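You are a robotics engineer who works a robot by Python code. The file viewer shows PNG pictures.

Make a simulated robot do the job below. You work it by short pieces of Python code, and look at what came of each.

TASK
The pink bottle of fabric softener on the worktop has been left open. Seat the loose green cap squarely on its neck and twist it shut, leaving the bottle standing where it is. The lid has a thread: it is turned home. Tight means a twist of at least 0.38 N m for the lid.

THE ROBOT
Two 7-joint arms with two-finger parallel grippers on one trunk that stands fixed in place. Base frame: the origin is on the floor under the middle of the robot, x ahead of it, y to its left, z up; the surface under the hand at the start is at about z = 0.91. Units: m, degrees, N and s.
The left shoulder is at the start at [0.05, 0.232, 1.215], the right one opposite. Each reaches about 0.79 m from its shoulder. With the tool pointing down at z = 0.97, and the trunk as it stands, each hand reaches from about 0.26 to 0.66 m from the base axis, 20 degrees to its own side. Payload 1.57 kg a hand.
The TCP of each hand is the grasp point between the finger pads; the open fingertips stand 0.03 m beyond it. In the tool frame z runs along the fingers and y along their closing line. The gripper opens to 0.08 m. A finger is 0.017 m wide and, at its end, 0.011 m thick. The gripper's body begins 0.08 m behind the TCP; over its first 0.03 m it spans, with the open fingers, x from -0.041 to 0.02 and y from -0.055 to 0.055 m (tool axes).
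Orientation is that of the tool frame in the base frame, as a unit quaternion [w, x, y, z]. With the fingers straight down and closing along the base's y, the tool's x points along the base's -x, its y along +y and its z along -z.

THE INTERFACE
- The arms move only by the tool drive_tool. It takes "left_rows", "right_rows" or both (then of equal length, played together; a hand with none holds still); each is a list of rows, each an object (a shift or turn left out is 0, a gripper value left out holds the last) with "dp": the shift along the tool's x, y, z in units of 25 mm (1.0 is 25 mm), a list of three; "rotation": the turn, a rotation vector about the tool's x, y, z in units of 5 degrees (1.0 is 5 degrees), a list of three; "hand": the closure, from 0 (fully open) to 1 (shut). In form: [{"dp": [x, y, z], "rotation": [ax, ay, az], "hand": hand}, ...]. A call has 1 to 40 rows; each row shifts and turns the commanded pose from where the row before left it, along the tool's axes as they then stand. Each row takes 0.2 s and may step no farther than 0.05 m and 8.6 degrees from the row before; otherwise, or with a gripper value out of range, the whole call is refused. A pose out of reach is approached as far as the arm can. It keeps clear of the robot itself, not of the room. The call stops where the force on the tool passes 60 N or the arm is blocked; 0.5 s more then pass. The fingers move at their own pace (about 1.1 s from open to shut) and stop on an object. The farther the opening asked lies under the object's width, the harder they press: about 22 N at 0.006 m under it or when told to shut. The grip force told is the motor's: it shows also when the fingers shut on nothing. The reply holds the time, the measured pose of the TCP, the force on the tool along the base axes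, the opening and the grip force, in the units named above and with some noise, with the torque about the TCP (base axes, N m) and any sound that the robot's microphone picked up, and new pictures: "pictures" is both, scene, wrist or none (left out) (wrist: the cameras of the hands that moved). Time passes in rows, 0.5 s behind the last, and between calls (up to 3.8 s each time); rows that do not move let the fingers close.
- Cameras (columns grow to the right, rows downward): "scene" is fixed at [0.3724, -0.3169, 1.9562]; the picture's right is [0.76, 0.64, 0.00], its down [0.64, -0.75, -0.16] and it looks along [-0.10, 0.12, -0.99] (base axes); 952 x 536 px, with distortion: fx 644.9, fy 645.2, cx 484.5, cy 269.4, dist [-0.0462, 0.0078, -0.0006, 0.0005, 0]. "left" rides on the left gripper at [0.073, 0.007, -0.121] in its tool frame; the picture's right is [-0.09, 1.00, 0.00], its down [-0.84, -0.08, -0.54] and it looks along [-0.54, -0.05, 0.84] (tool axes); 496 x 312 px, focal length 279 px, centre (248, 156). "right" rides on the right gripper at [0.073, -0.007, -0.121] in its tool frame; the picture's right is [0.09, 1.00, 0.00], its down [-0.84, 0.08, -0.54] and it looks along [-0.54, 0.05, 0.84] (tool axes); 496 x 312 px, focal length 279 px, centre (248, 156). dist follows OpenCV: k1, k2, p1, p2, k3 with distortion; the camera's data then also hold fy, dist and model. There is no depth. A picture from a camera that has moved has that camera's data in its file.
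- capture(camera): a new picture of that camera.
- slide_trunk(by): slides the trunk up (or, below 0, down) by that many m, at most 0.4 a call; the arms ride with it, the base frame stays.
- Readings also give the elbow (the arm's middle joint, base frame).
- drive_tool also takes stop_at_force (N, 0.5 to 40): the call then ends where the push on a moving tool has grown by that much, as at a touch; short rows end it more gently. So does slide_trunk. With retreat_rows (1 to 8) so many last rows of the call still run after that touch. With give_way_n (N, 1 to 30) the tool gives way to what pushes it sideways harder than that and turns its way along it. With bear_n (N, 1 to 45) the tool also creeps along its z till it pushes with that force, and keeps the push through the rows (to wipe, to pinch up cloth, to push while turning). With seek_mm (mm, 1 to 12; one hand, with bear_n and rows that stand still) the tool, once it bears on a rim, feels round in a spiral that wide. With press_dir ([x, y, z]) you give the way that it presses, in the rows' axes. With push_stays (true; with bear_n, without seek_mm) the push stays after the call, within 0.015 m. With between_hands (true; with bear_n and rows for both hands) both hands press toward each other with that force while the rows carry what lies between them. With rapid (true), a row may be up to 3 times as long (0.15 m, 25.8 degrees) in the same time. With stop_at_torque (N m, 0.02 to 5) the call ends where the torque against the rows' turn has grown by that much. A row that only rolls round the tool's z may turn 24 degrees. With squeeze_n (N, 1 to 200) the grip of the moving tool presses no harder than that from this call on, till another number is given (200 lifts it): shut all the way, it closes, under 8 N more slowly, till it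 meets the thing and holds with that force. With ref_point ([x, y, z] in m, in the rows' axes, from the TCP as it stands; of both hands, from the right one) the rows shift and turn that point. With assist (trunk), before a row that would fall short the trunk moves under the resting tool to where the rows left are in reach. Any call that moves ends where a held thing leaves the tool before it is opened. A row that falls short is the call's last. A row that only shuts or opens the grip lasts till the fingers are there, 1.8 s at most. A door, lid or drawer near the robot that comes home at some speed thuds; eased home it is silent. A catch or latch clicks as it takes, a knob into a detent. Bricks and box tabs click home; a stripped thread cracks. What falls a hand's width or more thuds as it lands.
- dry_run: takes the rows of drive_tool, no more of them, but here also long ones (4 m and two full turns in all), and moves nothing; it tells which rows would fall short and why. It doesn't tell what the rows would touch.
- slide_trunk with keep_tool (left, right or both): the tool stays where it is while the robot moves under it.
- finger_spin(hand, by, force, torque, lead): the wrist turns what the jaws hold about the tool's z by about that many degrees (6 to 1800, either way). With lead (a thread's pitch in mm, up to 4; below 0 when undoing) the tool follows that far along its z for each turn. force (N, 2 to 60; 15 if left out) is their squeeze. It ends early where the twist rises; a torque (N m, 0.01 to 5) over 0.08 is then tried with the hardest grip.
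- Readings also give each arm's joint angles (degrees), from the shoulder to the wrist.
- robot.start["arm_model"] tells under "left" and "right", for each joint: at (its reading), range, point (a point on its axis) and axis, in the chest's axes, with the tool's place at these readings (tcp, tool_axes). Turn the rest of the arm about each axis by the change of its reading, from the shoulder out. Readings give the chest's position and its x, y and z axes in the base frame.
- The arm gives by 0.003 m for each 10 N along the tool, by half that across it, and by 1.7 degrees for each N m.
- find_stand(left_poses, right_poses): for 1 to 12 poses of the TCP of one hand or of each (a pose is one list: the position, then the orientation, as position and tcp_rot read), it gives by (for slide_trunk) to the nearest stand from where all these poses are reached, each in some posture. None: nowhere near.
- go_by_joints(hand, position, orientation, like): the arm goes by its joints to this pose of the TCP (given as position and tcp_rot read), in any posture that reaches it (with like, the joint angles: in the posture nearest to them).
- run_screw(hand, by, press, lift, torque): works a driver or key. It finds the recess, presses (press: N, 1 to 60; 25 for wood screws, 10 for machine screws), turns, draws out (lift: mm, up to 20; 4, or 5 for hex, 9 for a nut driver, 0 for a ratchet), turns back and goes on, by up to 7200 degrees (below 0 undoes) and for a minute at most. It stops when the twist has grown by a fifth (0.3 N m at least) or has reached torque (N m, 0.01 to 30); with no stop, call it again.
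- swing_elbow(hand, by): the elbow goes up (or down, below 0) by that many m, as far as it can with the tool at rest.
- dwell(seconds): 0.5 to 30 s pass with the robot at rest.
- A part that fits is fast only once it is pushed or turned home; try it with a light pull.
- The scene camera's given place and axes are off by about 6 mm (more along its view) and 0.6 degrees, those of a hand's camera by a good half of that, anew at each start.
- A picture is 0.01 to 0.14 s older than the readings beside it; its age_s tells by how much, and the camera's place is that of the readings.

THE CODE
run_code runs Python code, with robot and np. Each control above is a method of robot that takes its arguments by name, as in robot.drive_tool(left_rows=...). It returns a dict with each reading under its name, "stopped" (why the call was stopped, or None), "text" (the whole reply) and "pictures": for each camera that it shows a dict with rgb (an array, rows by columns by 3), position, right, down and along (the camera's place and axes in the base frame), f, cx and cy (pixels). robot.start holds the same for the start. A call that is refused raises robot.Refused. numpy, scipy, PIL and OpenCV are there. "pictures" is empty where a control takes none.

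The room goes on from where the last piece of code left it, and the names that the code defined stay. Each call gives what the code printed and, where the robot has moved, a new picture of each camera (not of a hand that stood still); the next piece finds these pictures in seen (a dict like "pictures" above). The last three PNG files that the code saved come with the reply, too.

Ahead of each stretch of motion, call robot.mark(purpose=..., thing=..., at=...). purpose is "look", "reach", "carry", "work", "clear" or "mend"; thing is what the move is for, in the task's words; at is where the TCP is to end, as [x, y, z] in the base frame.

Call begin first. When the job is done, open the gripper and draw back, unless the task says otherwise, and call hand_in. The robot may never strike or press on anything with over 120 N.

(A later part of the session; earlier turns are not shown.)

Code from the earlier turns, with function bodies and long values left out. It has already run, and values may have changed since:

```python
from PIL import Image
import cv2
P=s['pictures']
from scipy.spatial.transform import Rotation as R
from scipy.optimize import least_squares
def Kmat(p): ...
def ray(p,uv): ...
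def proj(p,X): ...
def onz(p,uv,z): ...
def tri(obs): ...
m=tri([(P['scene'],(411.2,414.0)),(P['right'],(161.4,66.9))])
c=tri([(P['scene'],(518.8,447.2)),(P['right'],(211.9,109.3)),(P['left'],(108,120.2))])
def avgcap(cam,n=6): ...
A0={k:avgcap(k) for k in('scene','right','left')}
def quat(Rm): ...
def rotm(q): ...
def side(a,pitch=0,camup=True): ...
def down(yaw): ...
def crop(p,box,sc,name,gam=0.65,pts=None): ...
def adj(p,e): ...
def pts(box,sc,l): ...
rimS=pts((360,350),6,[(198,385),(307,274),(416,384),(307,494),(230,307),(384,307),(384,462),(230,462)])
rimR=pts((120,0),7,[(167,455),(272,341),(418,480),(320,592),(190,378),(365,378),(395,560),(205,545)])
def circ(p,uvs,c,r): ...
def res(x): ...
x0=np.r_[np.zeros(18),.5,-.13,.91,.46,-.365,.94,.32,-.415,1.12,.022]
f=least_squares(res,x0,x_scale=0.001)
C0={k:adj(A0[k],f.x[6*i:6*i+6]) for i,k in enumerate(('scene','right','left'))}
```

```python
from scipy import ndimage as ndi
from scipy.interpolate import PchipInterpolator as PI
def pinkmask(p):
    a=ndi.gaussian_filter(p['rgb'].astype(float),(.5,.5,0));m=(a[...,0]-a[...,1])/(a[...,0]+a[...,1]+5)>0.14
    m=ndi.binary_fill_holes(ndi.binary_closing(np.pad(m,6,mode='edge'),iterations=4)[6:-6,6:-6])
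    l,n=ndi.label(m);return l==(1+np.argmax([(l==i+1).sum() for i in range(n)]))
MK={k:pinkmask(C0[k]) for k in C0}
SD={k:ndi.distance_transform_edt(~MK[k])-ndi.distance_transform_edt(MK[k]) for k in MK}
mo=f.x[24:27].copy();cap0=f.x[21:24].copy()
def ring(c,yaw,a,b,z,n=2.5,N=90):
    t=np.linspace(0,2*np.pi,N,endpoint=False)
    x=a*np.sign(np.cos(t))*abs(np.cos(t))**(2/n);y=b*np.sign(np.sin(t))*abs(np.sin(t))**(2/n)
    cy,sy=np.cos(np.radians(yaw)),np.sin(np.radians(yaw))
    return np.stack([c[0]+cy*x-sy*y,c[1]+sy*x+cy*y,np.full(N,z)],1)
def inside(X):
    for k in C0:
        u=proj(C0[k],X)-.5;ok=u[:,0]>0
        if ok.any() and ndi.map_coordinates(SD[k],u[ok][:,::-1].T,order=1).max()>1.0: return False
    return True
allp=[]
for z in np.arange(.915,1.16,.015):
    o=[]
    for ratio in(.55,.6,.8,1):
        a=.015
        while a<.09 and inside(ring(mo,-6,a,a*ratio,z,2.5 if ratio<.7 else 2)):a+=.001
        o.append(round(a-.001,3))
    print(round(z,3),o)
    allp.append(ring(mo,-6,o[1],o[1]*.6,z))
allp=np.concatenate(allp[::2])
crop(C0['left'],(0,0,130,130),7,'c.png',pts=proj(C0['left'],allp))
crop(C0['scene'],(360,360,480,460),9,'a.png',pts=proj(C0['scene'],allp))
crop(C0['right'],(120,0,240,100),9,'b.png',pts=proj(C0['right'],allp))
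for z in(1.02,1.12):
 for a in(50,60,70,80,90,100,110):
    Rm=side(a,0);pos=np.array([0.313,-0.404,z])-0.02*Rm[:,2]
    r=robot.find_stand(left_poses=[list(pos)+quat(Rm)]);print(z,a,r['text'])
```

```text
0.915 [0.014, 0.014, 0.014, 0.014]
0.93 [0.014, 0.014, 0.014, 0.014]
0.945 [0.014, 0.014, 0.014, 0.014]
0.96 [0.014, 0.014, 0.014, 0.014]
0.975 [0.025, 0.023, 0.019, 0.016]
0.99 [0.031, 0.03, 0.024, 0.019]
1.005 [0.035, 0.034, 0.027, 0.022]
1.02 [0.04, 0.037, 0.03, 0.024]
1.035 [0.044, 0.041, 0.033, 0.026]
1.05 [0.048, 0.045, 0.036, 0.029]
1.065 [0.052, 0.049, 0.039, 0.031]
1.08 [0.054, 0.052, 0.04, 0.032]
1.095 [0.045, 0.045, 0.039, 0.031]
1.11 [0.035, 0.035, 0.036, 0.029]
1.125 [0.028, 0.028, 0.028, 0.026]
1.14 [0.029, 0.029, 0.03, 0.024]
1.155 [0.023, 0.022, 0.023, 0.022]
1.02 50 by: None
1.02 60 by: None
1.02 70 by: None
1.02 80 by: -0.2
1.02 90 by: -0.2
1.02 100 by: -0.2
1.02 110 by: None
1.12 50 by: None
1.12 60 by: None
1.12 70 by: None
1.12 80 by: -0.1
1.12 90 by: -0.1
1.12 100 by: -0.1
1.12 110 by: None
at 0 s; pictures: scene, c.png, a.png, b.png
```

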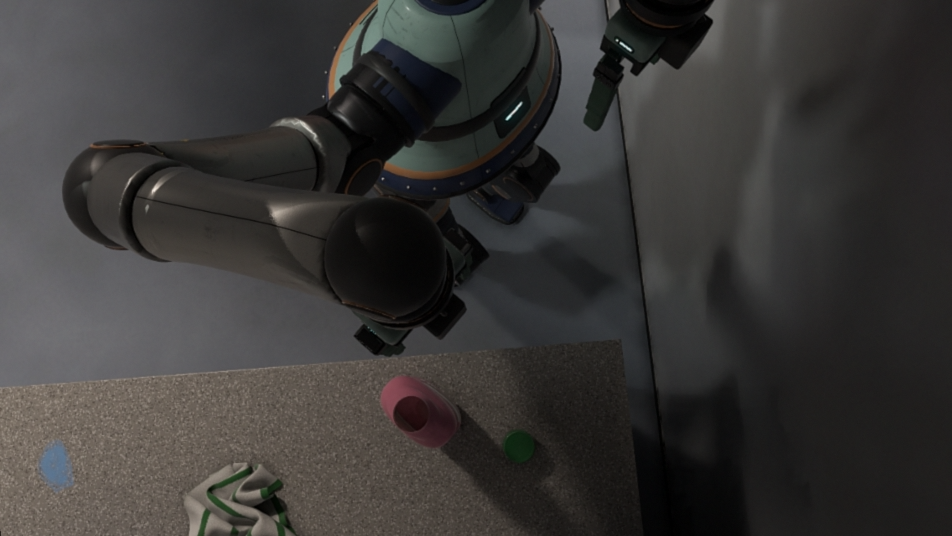

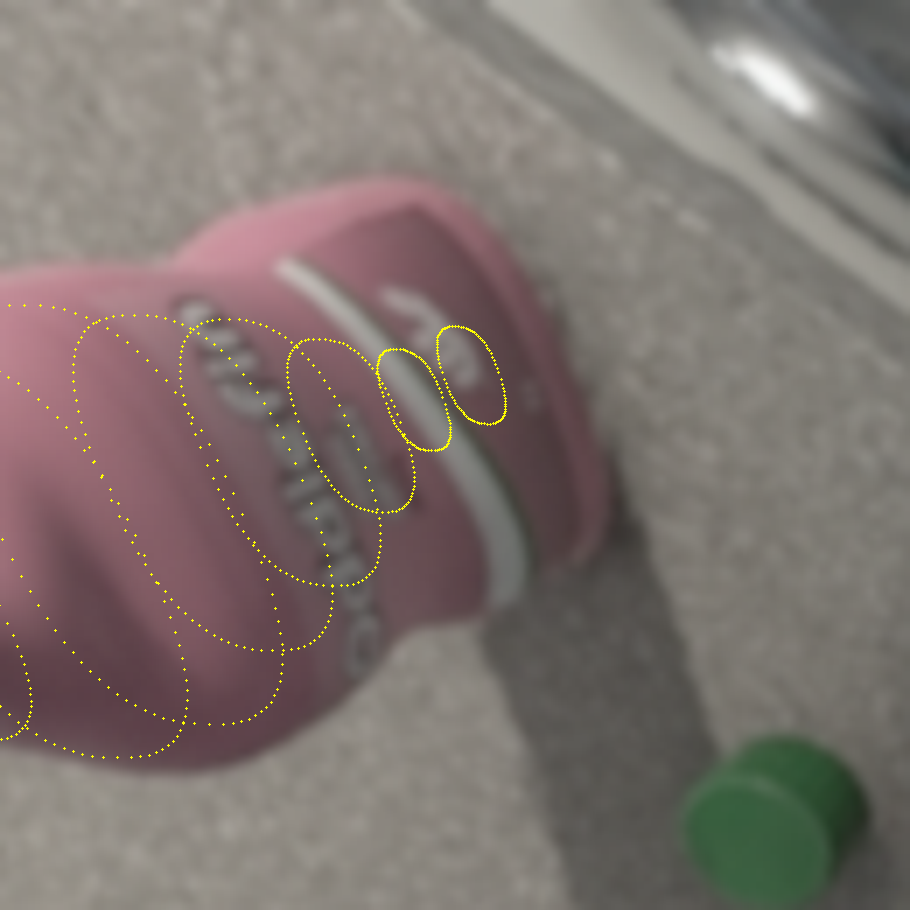

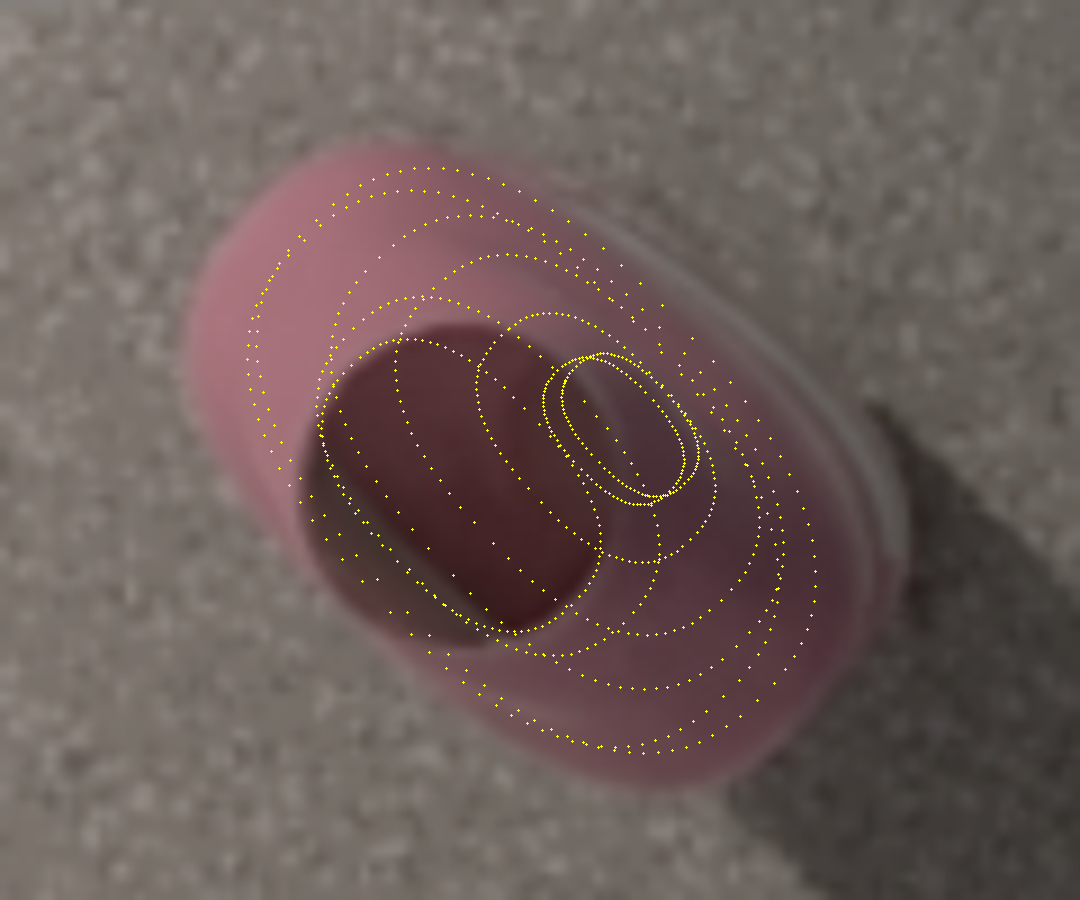

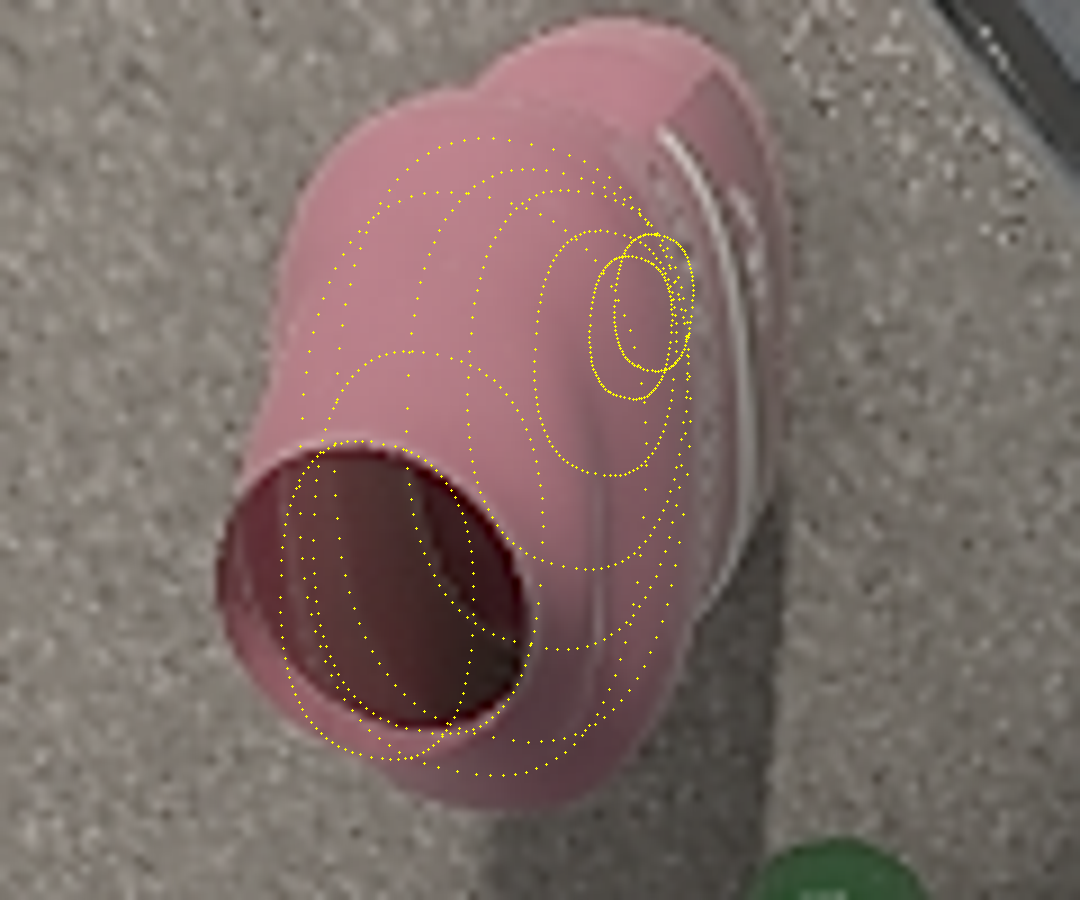

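```python
from scipy.spatial.transform import Slerp
from scipy.interpolate import CubicSpline
last=robot.start
def pose(h,r=None):
    r=r or last
    return np.array(r[h+'_position'],float),rotm(r[h+'_tcp_rot'])
def torows(p0,R0,poses,hands=None):
    rows=[]
    for i,(p,Rm) in enumerate(poses):
        row={'dp':(R0.T@(p-p0)/.025).tolist(),'rotation':(np.degrees(R.from_matrix(R0.T@Rm).as_rotvec())/5).tolist()}
        if hands is not None and hands[i] is not None: row['hand']=float(hands[i])
        rows.append(row);p0,R0=p,Rm
    return rows
def ease(n):
    w=np.minimum(1,np.minimum(np.arange(1,n+1),np.arange(n,0,-1))/3.);return np.cumsum(w)/w.sum()
def path(p0,R0,way,R1,n):
    W=np.array([p0]+list(way),float);d=np.r_[0,np.cumsum(np.linalg.norm(np.diff(W,axis=0),axis=1)+1e-9)];d/=d[-1]
    sp=PI(d,W);sl=Slerp([0,1],R.from_matrix([R0,R1]))
    return [(sp(t),sl(min(t,1)).as_matrix()) for t in ease(n)]
def plan(h,way,R1,n,hand=None):
    p0,R0=pose(h);return torows(p0,R0,path(p0,R0,way,R1,n),[hand]*n)
def show(r,hs=('left','right')):
    print('t',r['t'],'stopped',r['stopped'])
    for k in r:
        if k not in('text','pictures','t','stopped','chest axes') and (not k.startswith(('left','right')) or k.startswith(tuple(hs))): print(' ',k,r[k])
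for yaw in(-20,-45,-60):
    r=robot.dry_run(right_rows=plan('right',[[.458,-.359,1.15],[.458,-.359,.945]],down(yaw),18));print(yaw,r)
for a,pt in((90,0),(96,0),(85,0),(90,10),(96,10),(90,18)):
    Rm=side(a,pt);g=np.array([.313,-.404,1.105])-0.015*Rm[:,2]
    p0,R0=pose('left');ps=path(p0,R0,[g-.15*Rm[:,2]],Rm,26);ps+=path(*ps[-1],[g],Rm,8)
    r=robot.dry_run(left_rows=torows(p0,R0,ps));print(a,pt,np.degrees(R.from_matrix(R0.T@Rm).magnitude()),r['text'])
```

```text
-20 {'stopped': None, 'text': 'every row is in reach', 'every row is in reach': '', 'pictures': {}}
-45 {'stopped': None, 'text': 'every row is in reach', 'every row is in reach': '', 'pictures': {}}
-60 {'stopped': None, 'text': 'every row is in reach', 'every row is in reach': '', 'pictures': {}}
90 0 119.86770323586885 every row is in reach
96 0 116.47108020938185 every row is in reach
85 0 122.79154912342793 every row is in reach
90 10 114.2687150772844 every row is in reach
96 10 110.46829308325421 every row is in reach
90 18 110.07383407694422 left hand would fall short: row 33 (row 33: joint 2 at its end (1 is at the shoulder); short by 0.007 m and 0.0 degrees; another posture of the arm reaches the last pose; with assist the robot looks for a place from which the rows are in reach)
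at 0 s; pictures: scene
```

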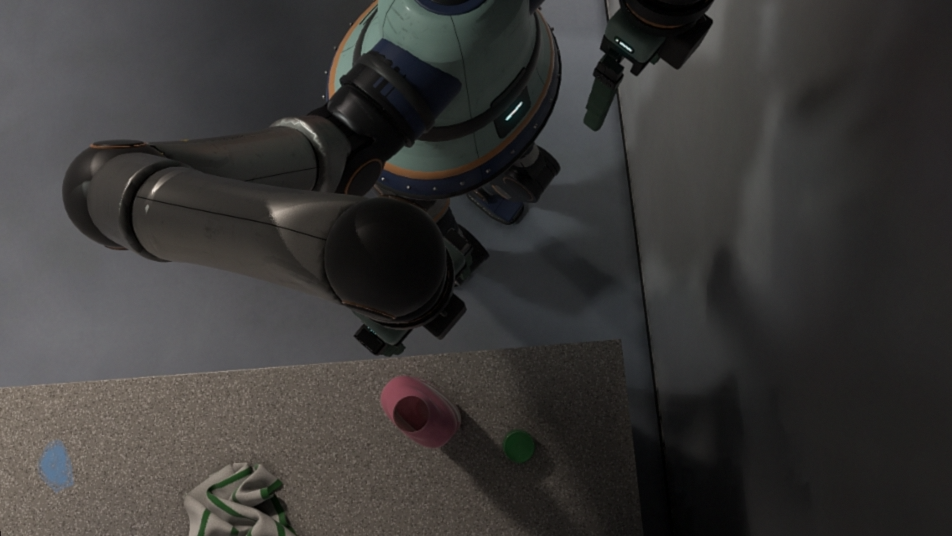

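```python
LR=plan('left',[[.333,-.19,1.135]],side(95,0),20)
RR=plan('right',[[.41,-.343,1.25],[.456,-.358,1.09]],down(-50),20)
d=robot.dry_run(left_rows=LR,right_rows=RR);print(d['text'])
if d['text'].startswith('every'):
    robot.mark(purpose='reach',thing='green cap',at=[.456,-.358,1.09])
    last=robot.drive_tool(left_rows=LR,right_rows=RR);show(last);r1=last
    A1={k:avgcap(k,3) for k in('right','left')}
    crop(A1['left'],(0,0,496,312),3,'a.png');crop(A1['right'],(0,0,496,312),3,'b.png')
```

```text
every row is in reach
t 4.4 stopped None
  left_position [0.333, -0.1888, 1.1343]
  left_tcp_rot [-0.521, -0.48, 0.521, -0.476]
  left_ft_force [-0.9, 0.3, -0.9]
  left_wrist_torque [0.02, -0.02, -0.01]
  left_gripper_width 0.08
  left_gripper_force 0.2
  left_joint angles [75.4, 18.2, -90.2, 107.1, -12.4, 6.0, -92.2]
  left_elbow [0.3278, 0.3056, 1.1422]
  right_position [0.4542, -0.359, 1.0894]
  right_tcp_rot [-0.002, 0.422, 0.907, -0.002]
  right_ft_force [0.1, 0.1, 0.3]
  right_wrist_torque [0.0, 0.04, 0.0]
  right_gripper_width 0.0801
  right_gripper_force 0.1
  right_joint angles [-36.3, 134.9, 25.0, 91.5, -53.9, 72.2, -110.6]
  right_elbow [0.194, -0.4346, 1.3752]
  left joints allow a turn about the tool's z of [130.0, -340.0]
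  right joints allow a turn about the tool's z of [290.0, -70.0]
  trunk travel left (down, up) [-0.383, 0.059]
  chest position [-0.0002, 0.0002, 1.2151]
at 4 s; pictures: scene, right, left, a.png, b.png
```

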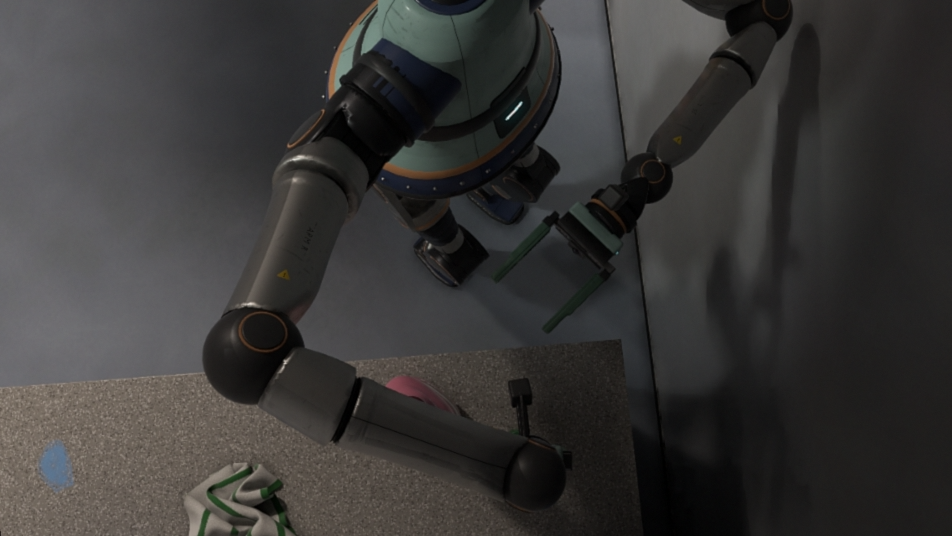

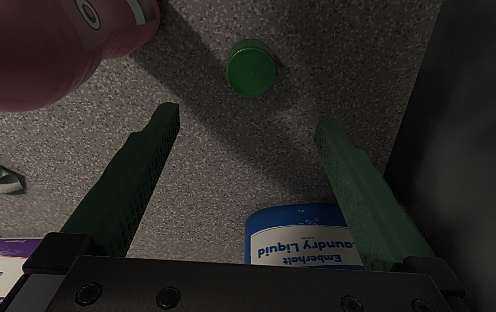

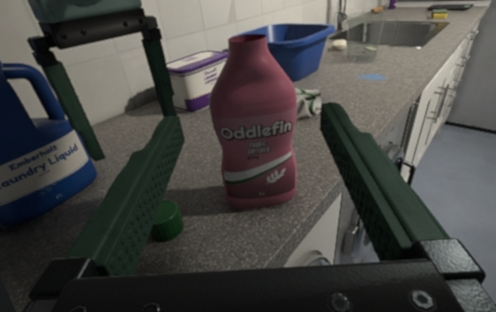

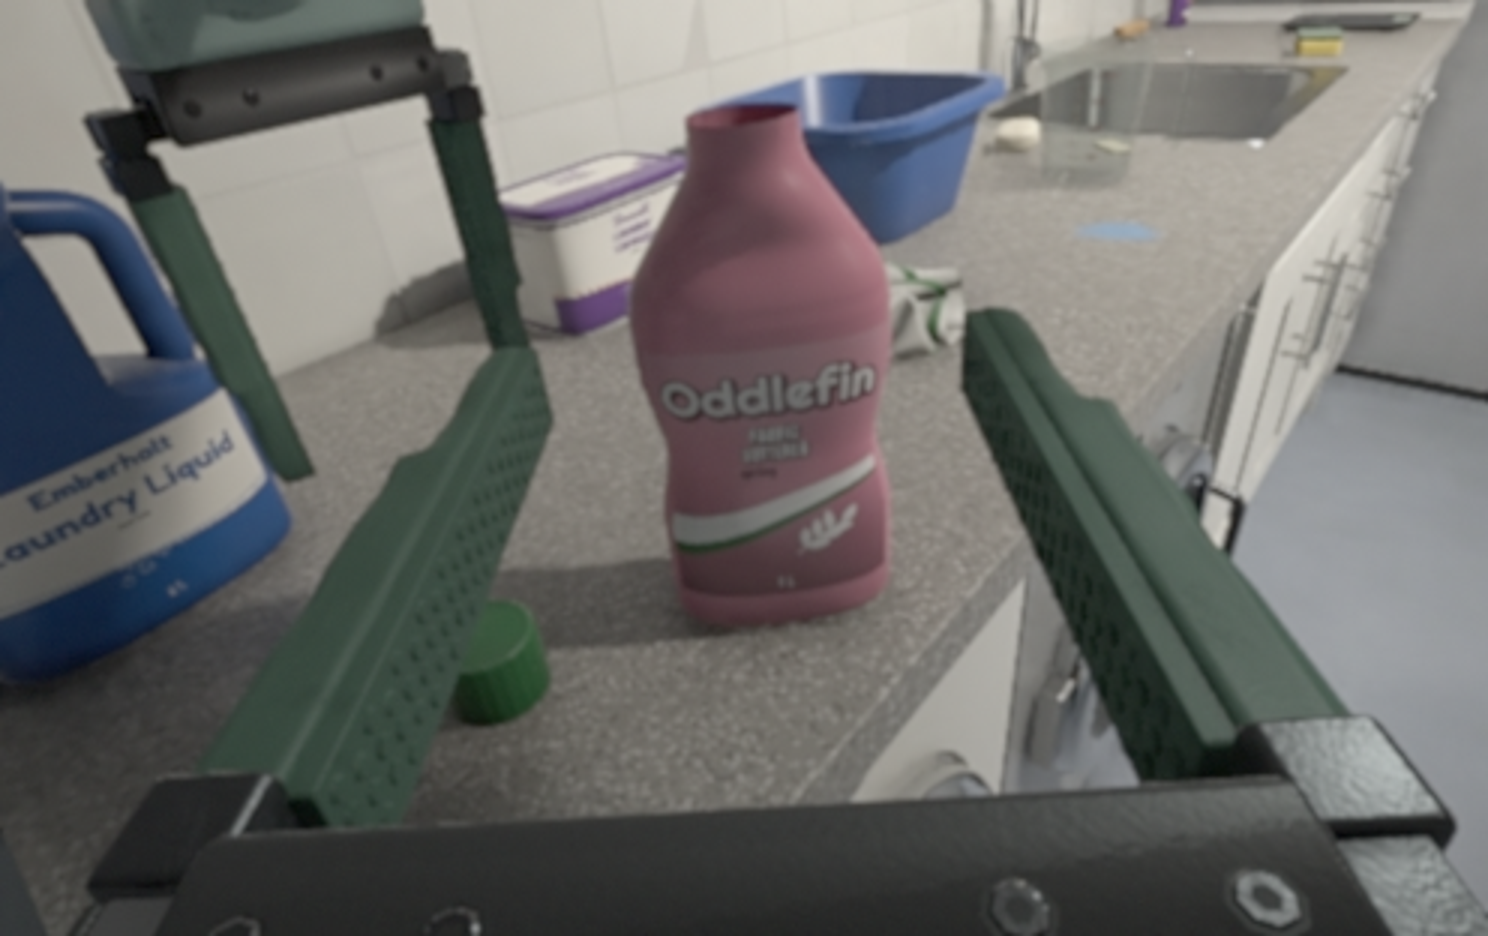

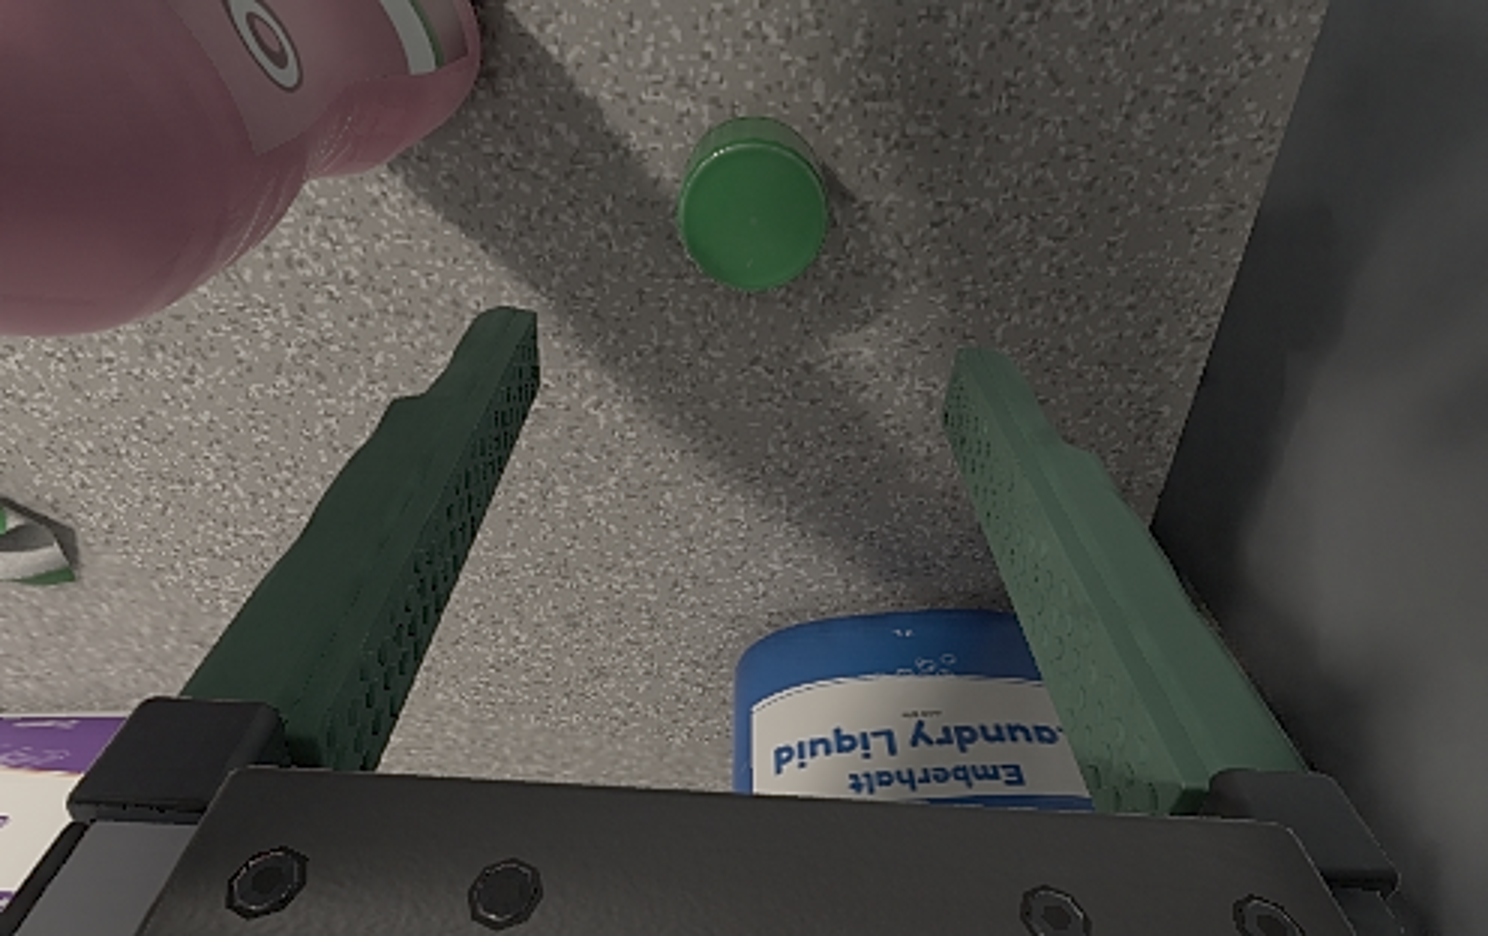

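```python
C1={'right':adj(A1['right'],f.x[6:12]),'left':adj(A1['left'],f.x[12:18])}
crop(A1['right'],(210,25,290,105),12,'a.png',pts=proj(C1['right'],np.r_[ring(cap0,0,.0235,.0235,.942,2),ring(cap0,0,.0245,.0245,.907,2)]))
crop(A1['left'],(200,25,305,115),10,'b.png',pts=proj(C1['left'],ring(mo,0,.0222,.0222,mo[2],2)))
crop(A1['left'],(135,190,200,250),14,'c.png',pts=proj(C1['left'],np.r_[ring(cap0,0,.0235,.0235,.942,2),ring(cap0,0,.0245,.0245,.907,2)]))
```

```text
at 4 s; pictures: a.png, b.png, c.png
```

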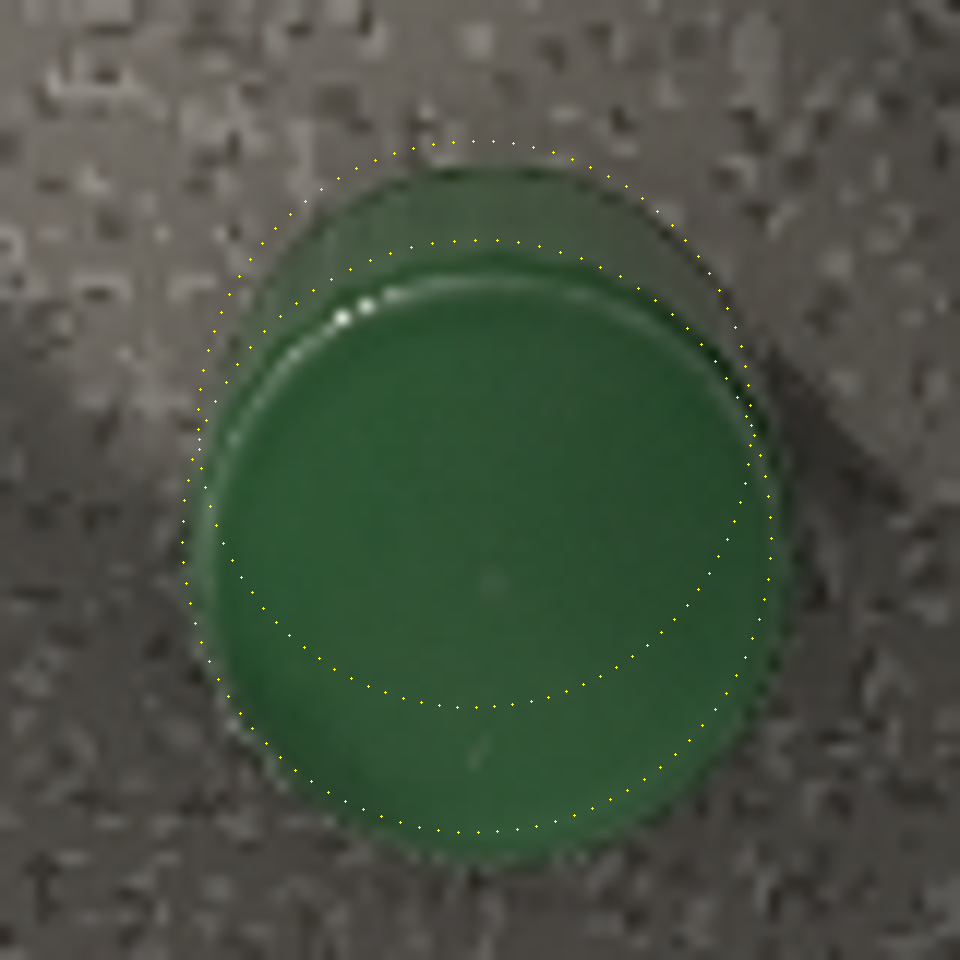

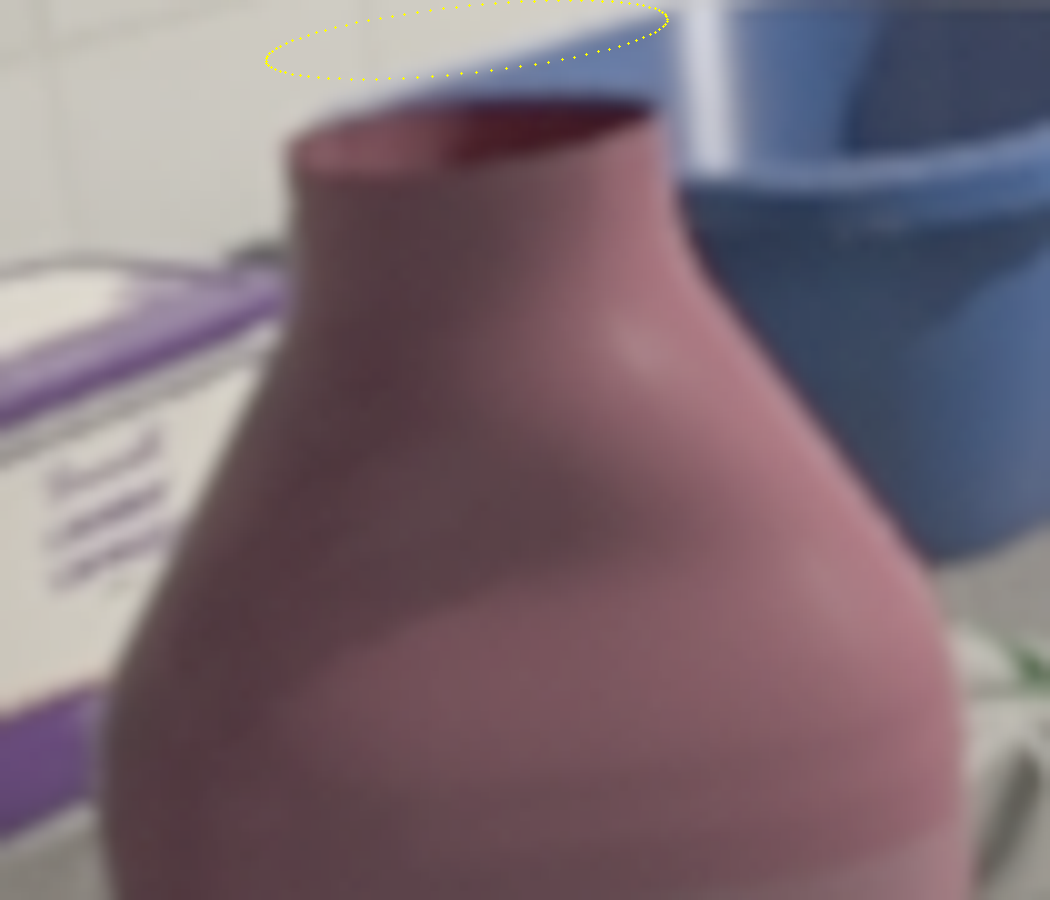

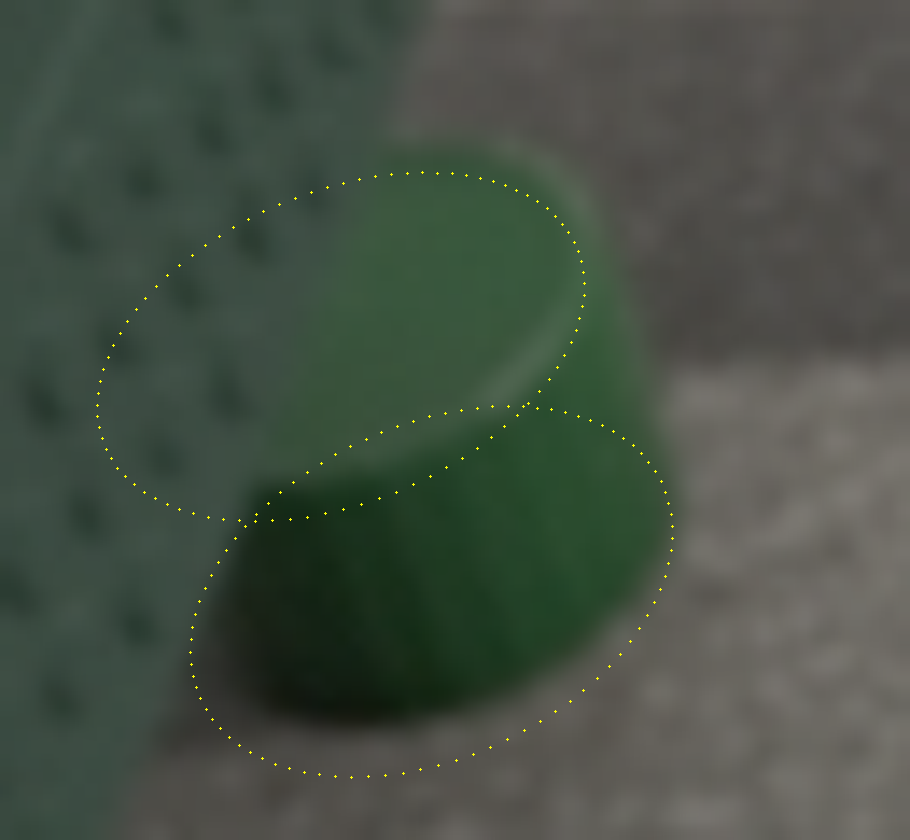

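```python
def ringres(p,uvs,c,r,axisR=None):
    t=np.linspace(0,2*np.pi,241);L=np.stack([r*np.cos(t),r*np.sin(t),0*t],1)
    if axisR is not None:L=L@axisR.T
    U=proj(p,L+c);a=U[:-1];b=U[1:]-a;cen=U.mean(0);o=[]
    for u in uvs:
        s_=np.clip(((u-a)*b).sum(1)/(b*b).sum(1),0,1);q=a+b*s_[:,None];i=np.argmin(((q-u)**2).sum(1))
        n=np.array([b[i,1],-b[i,0]]);n/=np.linalg.norm(n);o.append((u-q[i])@n)
    return np.array(o)
rimL=pts((200,25),10,[(286,158),(664,113),(475,101),(475,176),(360,183),(580,97),(590,152),(370,118)])
capTR=pts((210,25),12,[(192,565),(795,565),(492,868),(492,257),(280,778),(706,778),(706,350)])
capBR=pts((210,25),12,[(490,168),(330,212),(650,212),(725,290),(262,290)])
capTL=pts((135,190),14,[(440,143),(550,160),(597,225),(400,462),(520,395)])
capBL=pts((135,190),14,[(370,728),(500,700),(620,620),(682,500),(260,700)])
tipsR=np.array([(536,313),(540,381),(957,349),(942,418)])/3;tipsL=np.array([(535,349),(552,420),(964,313),(963,385)])/3
def res2(x,ret=False):
    e={k:x[6*i:6*i+6] for i,k in enumerate(('scene','right','left'))}
    cs={k:adj(A0[k],e[k]) for k in A0};c1={k:adj(A1[k],e[k]) for k in A1}
    cor,cap,mo,r,rc,w,zt,yt=x[18:21],x[21:24],x[24:27],x[27],x[28],x[29],x[30],x[31]
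    cb=np.array([cap[0],cap[1],cor[2]])
    o=[x[0:3]/np.array([.004,.004,.008]),x[3:6]/np.radians(.5),x[6:9]/.002,x[9:12]/np.radians(.3),x[12:15]/.002,x[15:18]/np.radians(.3),[(cor[2]-.91)/.004,(zt-.03)/.002,(yt-.04)/.001]]
    for k,u in(('scene',(621,339.2)),('right',(312.1,119.7)),('left',(214.7,112))): o.append((proj(cs[k],cor)[0]-u)/1.)
    for k,u in(('scene',(519.2,447.4)),('right',(211.9,109.3)),('left',(108,120.2))): o.append((proj(cs[k],cap)[0]-u)/.5)
    o.append(ringres(cs['scene'],rimS,mo,r)/.7);o.append(ringres(cs['right'],rimR,mo,r)/.7);o.append(ringres(c1['left'],rimL,mo,r)/.7)
    o+= [ringres(c1['right'],capTR,cap,rc)/.7,ringres(c1['right'],capBR,cb,rc)/.7,ringres(c1['left'],capTL,cap,rc)/1,ringres(c1['left'],capBL,cb,rc)/1]
    for h,T in(('right',tipsR),('left',tipsL)):
        p,Rm=pose(h,r1);X=np.array([[w,-yt,zt],[-w,-yt,zt],[w,yt,zt],[-w,yt,zt]])@Rm.T+p
        o.append((proj(c1[h],X)-T).ravel()/.8)
    return o if ret else np.concatenate(o)
f2=least_squares(res2,np.r_[f.x,.024,.008,.03,.04],x_scale=.001,diff_step=None)
print(f2.cost,f2.x[:18].reshape(3,6),f2.x[18:]);print(np.sqrt(np.diag(np.linalg.inv(f2.jac.T@f2.jac)))[18:])
for o in res2(f2.x,True):print(np.round(o,1))
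E={k:f2.x[6*i:6*i+6] for i,k in enumerate(('scene','right','left'))}
cap0=f2.x[21:24].copy();mo=f2.x[24:27].copy()
cl=adj(A1['left'],E['left'])
n=np.array([np.sin(np.radians(6)),np.cos(np.radians(6)),0]);ax=np.array([n[1],-n[0],0])
for u in pts((200,25),10,[(295,230),(290,310),(265,385),(225,465),(185,545),(150,615),(115,690),(103,780),(675,200),(700,265),(750,335),(800,400),(850,465),(900,535),(945,630),(965,740)]):
    o,v=ray(cl,u);X=o+v*((mo-o)@n)/(v@n);print(round((X-mo)@ax,4),round(X[2],4))
```

```text
18.609260022031386 [[-0.0004  0.      0.0045  0.0175 -0.0162 -0.0076]
 [-0.0018  0.0007 -0.0005 -0.002   0.0044  0.0003]
 [-0.0015 -0.0003  0.0009 -0.0054 -0.0032 -0.0029]] [ 0.477  -0.1256  0.9097  0.4587 -0.3605  0.9446  0.3161 -0.408   1.1456  0.0224  0.0242  0.0077  0.0296  0.0412]
[0.0018 0.0016 0.0016 0.0006 0.0007 0.0014 0.0006 0.0007 0.0007 0.0002 0.0003 0.0002 0.0012 0.0004]
[-0.1  0.   0.6]
[ 2.  -1.9 -0.9]
[-0.9  0.3 -0.3]
[-0.4  0.8  0.1]
[-0.7 -0.1  0.5]
[-1.  -0.6 -0.6]
[-0.1 -0.2  1.2]
[ 0.  -0.4]
[ 0.9 -0.1]
[-1.2  1. ]
[-0.6 -0.6]
[0.4 0.8]
[0.9 0. ]
[-0.1  0.2  0.3  0.7 -0.1  0.5  0.4  0.5]
[-0.5 -0.1 -0.2 -0.7 -0.3  0.1 -1.2 -1.1]
[ 1.4  0.1  0.6 -0.1 -0.5  0.5  0.6  0.8]
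[ 0.6  0.1 -0.3  0.2  0.3 -0.2  0.6]
[ 0.1 -0.7 -0.8 -0.9  0. ]
[ 0.6 -0.2 -0.  -0.  -0.2]
[ 0.6  0.4  0.1 -0.5  0.7]
[-0.  -0.2 -0.4  1.2  0.7 -0.  -0.3 -0.6]
[ 0.4  0.4  0.4 -0.7  0.4  0.  -0.8  0.1]
0.021 1.137
0.0227 1.1281
0.0268 1.1198
0.0329 1.1107
0.0392 1.1014
0.0449 1.0929
0.0508 1.0836
0.0543 1.0717
-0.023 1.1366
-0.0255 1.1292
-0.031 1.1207
-0.0366 1.1127
-0.0424 1.1045
-0.0484 1.0954
-0.0539 1.0829
-0.0564 1.0682
at 4 s; pictures: none, as the robot has not moved
```

```python
robot.mark(purpose='reach',thing='green cap',at=[cap0[0],cap0[1],.95])
last=robot.drive_tool(right_rows=plan('right',[[cap0[0],cap0[1],.995]],down(-50),7));show(last,('right',));r2=last
A2={k:avgcap(k,3) for k in('right','left')}
c2={k:adj(A2[k],E[k]) for k in A2}
cr=np.r_[ring(cap0,0,.0242,.0242,cap0[2],2),ring(cap0,0,.0242,.0242,.9097,2)]
crop(A2['right'],(195,35,305,145),9,'a.png',pts=proj(c2['right'],cr));crop(A2['left'],(0,0,496,312),2.5,'b.png')
```

```text
t 6.1 stopped None
  right_position [0.46, -0.3598, 0.9948]
  right_tcp_rot [0.002, 0.422, 0.906, 0.0]
  right_ft_force [0.1, 0.8, 0.8]
  right_wrist_torque [0.01, 0.0, -0.03]
  right_gripper_width 0.0801
  right_gripper_force 0.2
  right_joint angles [-48.3, 135.0, 23.4, 92.7, -58.7, 58.5, -108.5]
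  right_elbow [0.2232, -0.4352, 1.3453]
  right joints allow a turn about the tool's z of [290.0, -70.0]
  trunk travel left (down, up) [-0.383, 0.059]
  chest position [-0.0002, 0.0002, 1.2151]
at 6 s; pictures: scene, right, left, a.png, b.png
```

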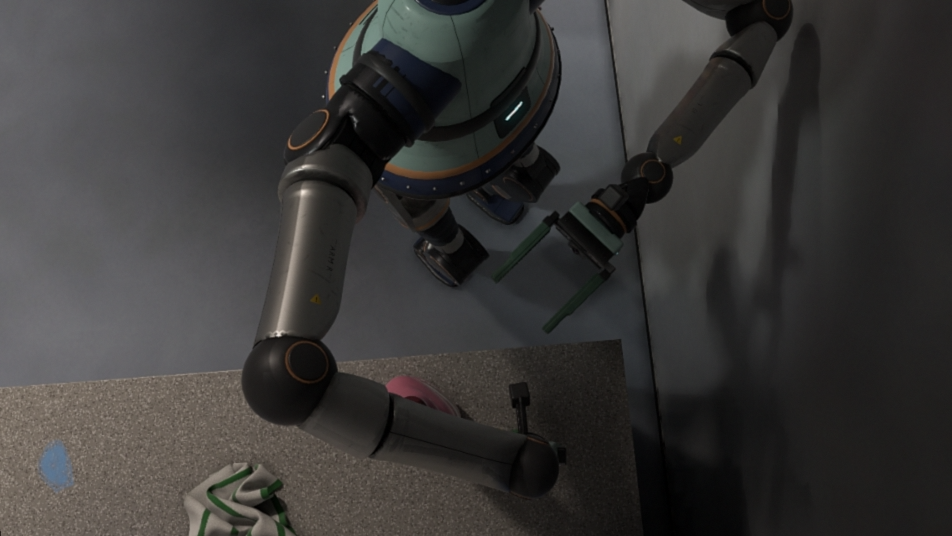

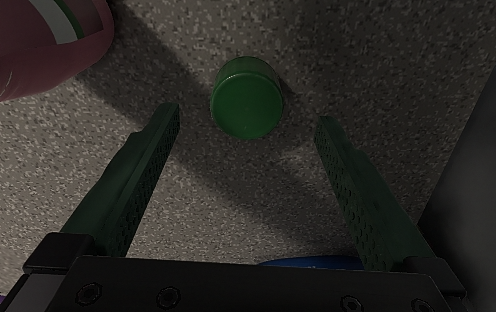

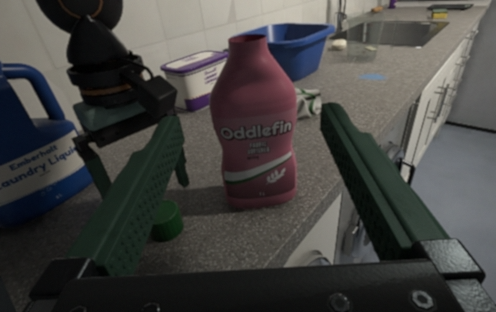

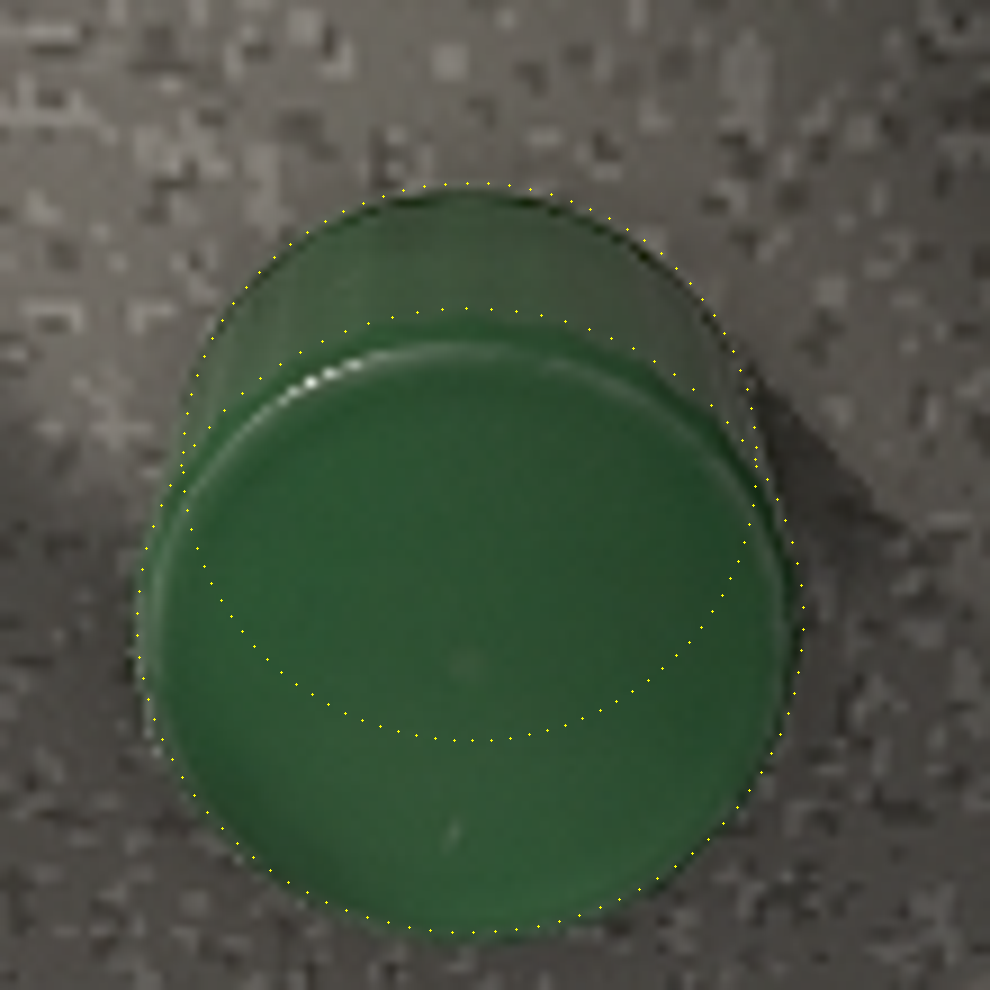

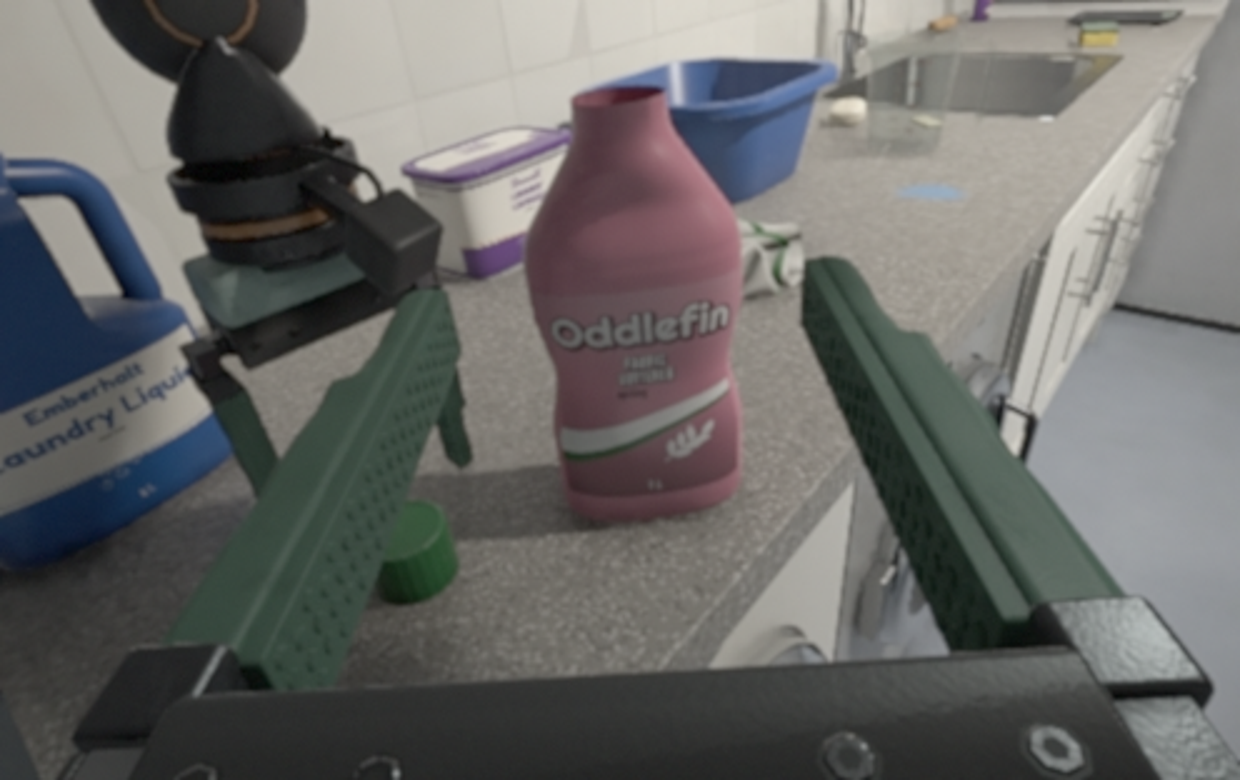

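```python
print(robot.capture(camera='right').keys())
# camera mount in the tool frame, from the start readings
MT={}
for h in('left','right'):
    p,Rm=pose(h,robot.start);c=P[h];MT[h]=(Rm.T@(c['position']-p),Rm.T@np.stack([c['right'],c['down'],c['along']],1))
def toolof(h,c):
    M=np.stack([c['right'],c['down'],c['along']],1);Rm=R.from_matrix(M@MT[h][1].T).as_matrix()
    return c['position']-Rm@MT[h][0],Rm
p0,R0=toolof('right',A2['right']);print(MT,p0,R0)
g=np.array([cap0[0]+.0001,cap0[1]-.0004,.9505])
ps=path(p0,R0,[g],down(-50),5)
rows=torows(p0,R0,ps,[.05,.1,.15,.2,.25])+[{'hand':1.0}]
robot.mark(purpose='reach',thing='green cap',at=g.tolist())
last=robot.drive_tool(right_rows=rows);show(last,('right',));r3=last
A3={k:avgcap(k,3) for k in('right','left')}
print(toolof('right',A3['right']))
crop(A3['right'],(185,60,315,200),7,'a.png',pts=proj(adj(A3['right'],E['right']),cr));crop(A3['left'],(110,150,230,260),8,'b.png')
```

```text
dict_keys(['stopped', 'text', 'taken', 'pictures'])
{'left': (array([ 0.073 ,  0.0073, -0.1208]), array([[-0.0931, -0.8378, -0.5378],
       [ 0.9957, -0.0778, -0.051 ],
       [ 0.0009, -0.5402,  0.8415]])), 'right': (array([ 0.0722, -0.0063, -0.1214]), array([[ 0.0936, -0.8381, -0.5373],
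       [ 0.9956,  0.079 ,  0.0501],
       [ 0.0005, -0.5397,  0.8419]]))} [ 0.4595 -0.3598  0.9939] [[-0.6428  0.766   0.0038]
 [ 0.766   0.6429 -0.0041]
 [-0.0056  0.0002 -1.    ]]
t 8.3 stopped None
  right_position [0.4594, -0.3617, 0.9513]
  right_tcp_rot [-0.002, 0.422, 0.907, 0.001]
  right_ft_force [1.0, -0.3, 0.8]
  right_wrist_torque [0.04, 0.01, -0.01]
  right_gripper_width 0.0484
  right_gripper_force 21.3
  right_joint angles [-54.6, 135.5, 23.0, 91.7, -60.2, 52.9, -108.1]
  right_elbow [0.2368, -0.4328, 1.3222]
  right joints allow a turn about the tool's z of [290.0, -70.0]
  trunk travel left (down, up) [-0.383, 0.059]
  chest position [-0.0002, 0.0002, 1.215]
(array([ 0.4586, -0.3602,  0.9497]), array([[-0.6428,  0.766 ,  0.0009],
       [ 0.766 ,  0.6428, -0.0002],
       [-0.0007,  0.0005, -1.    ]]))
at 8 s; pictures: scene, right, a.png, b.png
```

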